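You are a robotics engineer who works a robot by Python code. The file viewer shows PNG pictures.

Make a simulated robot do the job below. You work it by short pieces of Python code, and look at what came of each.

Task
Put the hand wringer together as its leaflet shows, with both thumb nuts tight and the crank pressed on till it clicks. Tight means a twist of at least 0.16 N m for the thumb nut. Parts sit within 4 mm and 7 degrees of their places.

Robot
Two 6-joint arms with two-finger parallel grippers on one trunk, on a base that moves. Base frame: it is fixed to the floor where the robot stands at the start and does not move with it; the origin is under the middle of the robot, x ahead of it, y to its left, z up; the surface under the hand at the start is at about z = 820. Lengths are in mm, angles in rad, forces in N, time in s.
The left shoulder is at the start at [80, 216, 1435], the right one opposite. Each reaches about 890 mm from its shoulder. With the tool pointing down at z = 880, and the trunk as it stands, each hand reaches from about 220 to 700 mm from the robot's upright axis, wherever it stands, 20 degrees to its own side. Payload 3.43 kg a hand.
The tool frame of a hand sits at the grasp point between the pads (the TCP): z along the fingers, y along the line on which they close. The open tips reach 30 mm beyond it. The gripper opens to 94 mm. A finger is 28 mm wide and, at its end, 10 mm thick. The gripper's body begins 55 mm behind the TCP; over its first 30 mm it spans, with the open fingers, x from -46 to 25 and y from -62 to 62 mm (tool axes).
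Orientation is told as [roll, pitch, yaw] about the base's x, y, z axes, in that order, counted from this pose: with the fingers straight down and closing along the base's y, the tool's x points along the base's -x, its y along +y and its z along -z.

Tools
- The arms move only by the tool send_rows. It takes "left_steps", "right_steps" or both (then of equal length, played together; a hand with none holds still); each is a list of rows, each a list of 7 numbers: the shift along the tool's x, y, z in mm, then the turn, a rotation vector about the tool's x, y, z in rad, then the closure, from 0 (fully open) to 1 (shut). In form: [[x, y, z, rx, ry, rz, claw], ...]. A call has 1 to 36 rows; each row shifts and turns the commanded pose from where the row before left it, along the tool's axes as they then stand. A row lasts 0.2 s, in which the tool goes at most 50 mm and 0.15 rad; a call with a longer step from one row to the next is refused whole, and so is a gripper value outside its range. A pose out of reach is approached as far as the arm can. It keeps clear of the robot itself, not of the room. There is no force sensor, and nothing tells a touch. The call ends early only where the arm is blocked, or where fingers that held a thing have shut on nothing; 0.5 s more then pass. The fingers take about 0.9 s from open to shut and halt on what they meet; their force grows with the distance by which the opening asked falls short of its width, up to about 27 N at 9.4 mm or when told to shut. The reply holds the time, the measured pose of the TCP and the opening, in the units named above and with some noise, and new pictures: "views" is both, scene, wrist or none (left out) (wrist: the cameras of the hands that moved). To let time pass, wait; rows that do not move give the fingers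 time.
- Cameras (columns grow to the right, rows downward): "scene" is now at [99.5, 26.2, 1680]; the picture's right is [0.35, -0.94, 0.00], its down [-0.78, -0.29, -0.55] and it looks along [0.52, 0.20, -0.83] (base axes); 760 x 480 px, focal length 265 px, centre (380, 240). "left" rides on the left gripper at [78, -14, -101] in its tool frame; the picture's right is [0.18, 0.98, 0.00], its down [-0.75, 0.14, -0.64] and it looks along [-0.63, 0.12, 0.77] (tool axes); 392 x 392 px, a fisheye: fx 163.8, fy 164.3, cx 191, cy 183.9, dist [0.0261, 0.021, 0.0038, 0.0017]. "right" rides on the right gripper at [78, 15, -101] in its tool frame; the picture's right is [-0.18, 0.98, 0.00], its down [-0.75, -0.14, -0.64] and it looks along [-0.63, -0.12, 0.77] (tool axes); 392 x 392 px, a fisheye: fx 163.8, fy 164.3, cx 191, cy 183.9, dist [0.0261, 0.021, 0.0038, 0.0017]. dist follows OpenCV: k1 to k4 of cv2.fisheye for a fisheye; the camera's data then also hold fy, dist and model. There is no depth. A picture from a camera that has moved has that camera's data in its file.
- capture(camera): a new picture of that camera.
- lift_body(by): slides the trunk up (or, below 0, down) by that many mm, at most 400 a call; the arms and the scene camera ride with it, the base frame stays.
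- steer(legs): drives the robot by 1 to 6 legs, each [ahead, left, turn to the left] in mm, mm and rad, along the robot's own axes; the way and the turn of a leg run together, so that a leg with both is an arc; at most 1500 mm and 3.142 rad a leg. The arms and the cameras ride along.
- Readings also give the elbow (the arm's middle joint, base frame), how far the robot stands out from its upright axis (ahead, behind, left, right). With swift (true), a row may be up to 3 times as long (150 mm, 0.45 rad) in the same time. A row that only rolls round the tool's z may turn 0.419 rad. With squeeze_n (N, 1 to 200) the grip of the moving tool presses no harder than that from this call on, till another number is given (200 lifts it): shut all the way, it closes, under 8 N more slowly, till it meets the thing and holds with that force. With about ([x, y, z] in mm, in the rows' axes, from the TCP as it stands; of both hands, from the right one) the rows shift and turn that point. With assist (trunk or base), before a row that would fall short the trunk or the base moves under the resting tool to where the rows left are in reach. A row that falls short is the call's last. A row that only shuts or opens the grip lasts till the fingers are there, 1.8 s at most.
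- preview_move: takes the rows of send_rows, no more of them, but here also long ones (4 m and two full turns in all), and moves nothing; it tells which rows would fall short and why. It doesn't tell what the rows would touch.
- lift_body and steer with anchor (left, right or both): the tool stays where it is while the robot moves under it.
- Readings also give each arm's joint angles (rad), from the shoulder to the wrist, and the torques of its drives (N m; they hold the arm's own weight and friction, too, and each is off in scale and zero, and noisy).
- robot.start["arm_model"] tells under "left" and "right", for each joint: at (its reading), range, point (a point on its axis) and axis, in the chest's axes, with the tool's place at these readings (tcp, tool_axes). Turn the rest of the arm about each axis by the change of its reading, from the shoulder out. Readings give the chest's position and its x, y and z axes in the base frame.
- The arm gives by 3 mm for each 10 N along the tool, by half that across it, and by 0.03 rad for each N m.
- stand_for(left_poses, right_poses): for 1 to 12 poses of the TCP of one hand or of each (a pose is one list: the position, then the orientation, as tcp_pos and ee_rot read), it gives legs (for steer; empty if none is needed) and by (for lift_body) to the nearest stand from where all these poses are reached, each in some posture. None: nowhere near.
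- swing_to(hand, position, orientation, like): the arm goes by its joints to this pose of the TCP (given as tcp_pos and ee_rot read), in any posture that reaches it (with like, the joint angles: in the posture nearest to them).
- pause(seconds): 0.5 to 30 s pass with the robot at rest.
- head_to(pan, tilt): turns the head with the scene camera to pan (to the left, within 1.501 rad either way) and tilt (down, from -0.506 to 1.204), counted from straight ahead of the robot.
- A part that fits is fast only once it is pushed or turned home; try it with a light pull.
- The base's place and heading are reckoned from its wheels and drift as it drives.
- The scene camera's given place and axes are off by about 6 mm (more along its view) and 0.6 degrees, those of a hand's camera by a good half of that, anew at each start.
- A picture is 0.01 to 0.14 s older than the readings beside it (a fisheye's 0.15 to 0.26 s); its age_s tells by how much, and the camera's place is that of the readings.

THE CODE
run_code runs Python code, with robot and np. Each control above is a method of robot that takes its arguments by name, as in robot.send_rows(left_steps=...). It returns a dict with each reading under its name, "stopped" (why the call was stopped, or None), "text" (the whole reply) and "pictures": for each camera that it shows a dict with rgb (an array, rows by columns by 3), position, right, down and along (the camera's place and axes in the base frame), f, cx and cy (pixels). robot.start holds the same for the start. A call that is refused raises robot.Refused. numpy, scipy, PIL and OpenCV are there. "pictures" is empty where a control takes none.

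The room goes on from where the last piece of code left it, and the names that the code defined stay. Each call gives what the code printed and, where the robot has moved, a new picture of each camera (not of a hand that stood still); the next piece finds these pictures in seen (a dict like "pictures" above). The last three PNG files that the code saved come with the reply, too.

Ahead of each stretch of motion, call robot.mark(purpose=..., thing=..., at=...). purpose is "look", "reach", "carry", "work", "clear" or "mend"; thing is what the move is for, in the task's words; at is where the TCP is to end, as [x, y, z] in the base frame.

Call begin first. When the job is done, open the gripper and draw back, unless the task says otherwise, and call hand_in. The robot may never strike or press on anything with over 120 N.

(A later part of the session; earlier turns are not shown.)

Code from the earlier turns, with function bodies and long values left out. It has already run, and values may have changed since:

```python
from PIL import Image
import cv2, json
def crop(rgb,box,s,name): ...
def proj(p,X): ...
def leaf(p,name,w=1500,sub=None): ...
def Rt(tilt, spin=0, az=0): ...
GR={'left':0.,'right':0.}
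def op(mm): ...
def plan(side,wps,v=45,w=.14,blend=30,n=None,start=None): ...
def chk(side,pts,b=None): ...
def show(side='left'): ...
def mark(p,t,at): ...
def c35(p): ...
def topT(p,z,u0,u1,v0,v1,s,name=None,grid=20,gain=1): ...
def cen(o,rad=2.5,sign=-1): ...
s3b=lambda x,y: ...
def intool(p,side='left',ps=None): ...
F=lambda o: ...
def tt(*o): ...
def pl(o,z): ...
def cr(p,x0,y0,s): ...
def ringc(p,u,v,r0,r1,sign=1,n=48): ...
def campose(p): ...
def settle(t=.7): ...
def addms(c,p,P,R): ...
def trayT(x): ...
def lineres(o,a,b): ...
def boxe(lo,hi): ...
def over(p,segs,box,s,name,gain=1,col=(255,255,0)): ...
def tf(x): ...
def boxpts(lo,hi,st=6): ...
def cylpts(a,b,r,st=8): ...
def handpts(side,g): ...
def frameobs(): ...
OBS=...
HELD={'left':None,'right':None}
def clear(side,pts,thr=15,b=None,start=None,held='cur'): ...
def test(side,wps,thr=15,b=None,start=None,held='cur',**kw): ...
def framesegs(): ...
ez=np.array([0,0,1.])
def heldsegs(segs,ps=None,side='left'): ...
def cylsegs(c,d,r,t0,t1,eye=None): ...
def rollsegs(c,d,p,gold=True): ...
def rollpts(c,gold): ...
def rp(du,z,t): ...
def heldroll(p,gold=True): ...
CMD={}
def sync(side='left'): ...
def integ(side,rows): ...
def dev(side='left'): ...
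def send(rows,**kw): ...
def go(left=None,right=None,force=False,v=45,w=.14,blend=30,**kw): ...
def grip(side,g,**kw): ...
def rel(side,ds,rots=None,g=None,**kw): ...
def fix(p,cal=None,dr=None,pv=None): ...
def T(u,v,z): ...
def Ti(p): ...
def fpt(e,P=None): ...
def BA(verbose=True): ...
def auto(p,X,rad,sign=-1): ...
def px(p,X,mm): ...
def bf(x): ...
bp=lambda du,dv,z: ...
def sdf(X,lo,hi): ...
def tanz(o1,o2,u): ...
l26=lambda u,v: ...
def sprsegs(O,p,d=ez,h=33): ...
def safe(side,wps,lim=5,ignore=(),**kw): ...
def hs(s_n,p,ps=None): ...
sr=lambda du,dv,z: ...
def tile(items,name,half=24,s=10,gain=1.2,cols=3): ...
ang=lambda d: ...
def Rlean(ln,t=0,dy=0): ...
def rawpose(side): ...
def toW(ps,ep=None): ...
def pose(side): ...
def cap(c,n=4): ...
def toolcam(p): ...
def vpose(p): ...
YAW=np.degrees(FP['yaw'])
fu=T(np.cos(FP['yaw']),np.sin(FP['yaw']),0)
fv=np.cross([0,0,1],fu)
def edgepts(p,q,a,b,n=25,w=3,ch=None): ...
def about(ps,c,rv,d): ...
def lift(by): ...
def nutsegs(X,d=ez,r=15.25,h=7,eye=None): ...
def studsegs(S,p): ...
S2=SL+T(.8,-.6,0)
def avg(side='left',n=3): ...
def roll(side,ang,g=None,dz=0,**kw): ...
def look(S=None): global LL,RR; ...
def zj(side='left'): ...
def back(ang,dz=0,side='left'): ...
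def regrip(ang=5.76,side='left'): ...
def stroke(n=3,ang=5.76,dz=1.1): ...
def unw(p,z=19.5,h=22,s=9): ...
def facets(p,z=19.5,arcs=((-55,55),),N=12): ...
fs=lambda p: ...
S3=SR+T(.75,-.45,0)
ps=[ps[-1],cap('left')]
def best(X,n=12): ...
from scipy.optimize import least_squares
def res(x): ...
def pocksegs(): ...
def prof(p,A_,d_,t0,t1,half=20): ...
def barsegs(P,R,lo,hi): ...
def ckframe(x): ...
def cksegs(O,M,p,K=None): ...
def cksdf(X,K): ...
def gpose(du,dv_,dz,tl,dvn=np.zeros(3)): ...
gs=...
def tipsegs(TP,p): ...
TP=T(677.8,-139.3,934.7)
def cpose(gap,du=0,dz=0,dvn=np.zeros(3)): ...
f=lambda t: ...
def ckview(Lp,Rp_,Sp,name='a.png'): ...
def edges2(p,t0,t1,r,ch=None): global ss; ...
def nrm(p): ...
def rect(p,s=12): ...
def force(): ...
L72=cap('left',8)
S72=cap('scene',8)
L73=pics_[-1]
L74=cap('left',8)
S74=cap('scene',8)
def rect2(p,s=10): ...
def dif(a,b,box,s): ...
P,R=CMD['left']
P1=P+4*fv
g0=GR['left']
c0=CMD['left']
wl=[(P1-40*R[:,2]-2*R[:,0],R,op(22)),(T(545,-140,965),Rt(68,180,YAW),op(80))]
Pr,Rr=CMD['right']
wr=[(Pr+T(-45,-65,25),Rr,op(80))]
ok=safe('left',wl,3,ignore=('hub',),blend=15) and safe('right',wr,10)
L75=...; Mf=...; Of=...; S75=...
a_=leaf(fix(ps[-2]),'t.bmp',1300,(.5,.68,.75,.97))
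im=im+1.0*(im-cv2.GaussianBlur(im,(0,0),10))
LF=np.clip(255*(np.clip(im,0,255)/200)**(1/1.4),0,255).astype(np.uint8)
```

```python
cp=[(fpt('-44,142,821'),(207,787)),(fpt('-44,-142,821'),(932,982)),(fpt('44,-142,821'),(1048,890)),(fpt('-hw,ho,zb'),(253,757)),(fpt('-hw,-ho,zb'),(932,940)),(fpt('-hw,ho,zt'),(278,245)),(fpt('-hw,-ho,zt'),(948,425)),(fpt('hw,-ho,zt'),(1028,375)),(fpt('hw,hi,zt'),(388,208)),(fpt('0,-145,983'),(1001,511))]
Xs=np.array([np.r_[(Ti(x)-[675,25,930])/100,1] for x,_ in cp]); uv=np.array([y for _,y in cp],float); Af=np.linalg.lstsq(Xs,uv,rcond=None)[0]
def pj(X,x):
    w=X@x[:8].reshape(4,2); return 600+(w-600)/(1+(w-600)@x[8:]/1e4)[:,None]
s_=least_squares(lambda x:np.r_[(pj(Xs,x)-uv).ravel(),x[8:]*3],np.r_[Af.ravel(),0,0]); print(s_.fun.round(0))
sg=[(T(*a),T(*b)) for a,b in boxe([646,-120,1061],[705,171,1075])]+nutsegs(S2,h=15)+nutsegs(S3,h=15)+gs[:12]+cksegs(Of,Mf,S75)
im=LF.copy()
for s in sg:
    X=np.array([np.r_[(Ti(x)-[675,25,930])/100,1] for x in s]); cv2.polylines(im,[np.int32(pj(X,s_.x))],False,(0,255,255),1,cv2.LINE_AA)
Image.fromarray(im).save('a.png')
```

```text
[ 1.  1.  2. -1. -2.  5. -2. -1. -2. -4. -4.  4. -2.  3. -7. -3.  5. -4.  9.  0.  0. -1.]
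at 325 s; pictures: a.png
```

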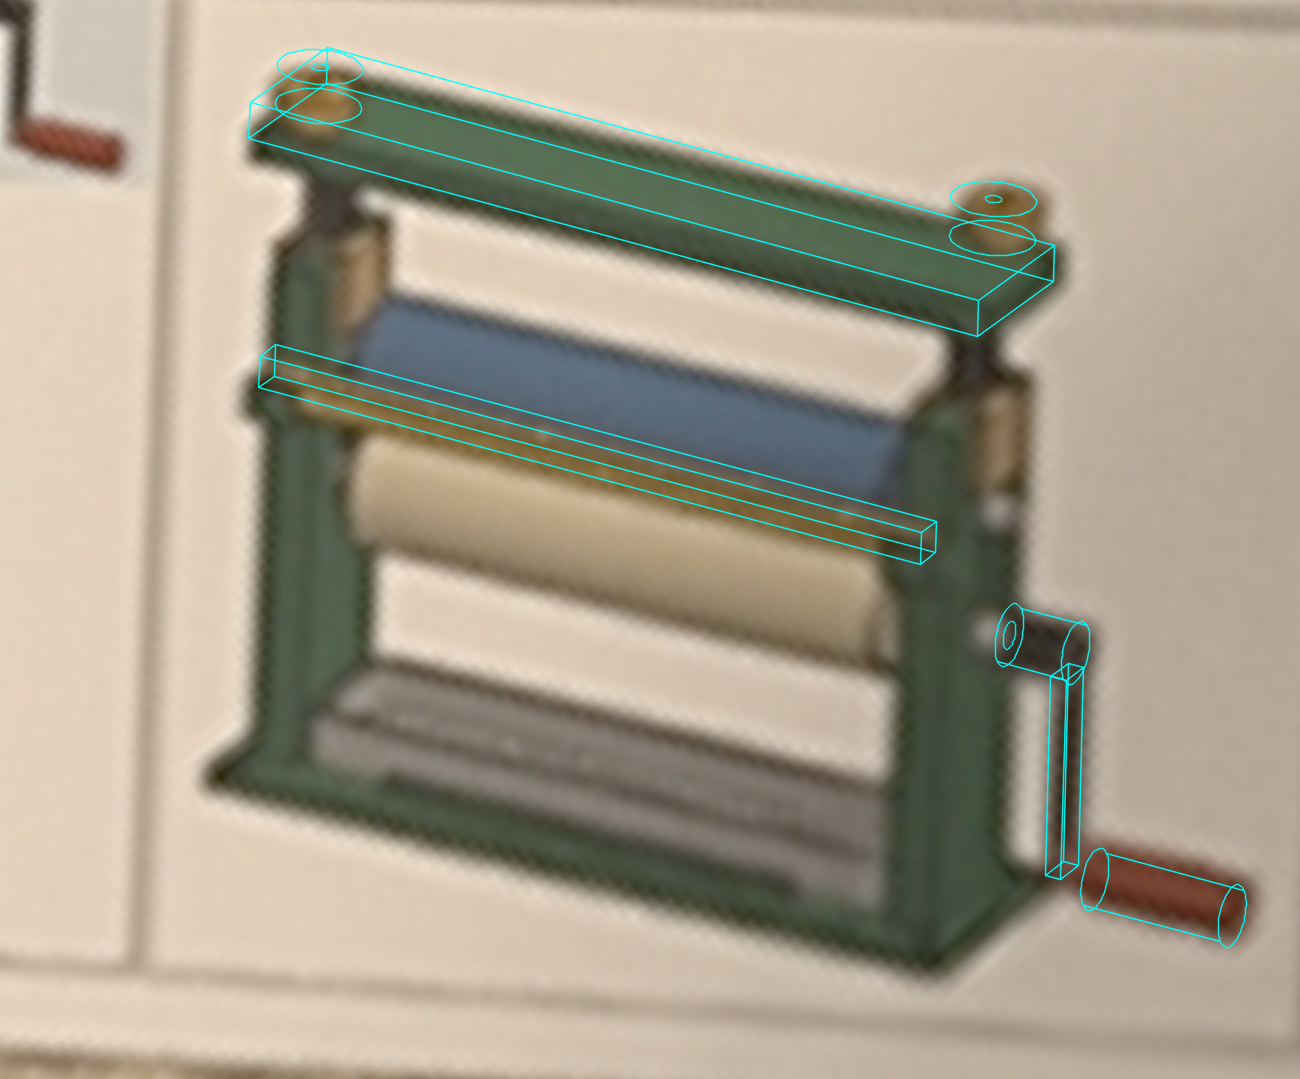

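Request:
hand_in()

```text
Handed in.
```

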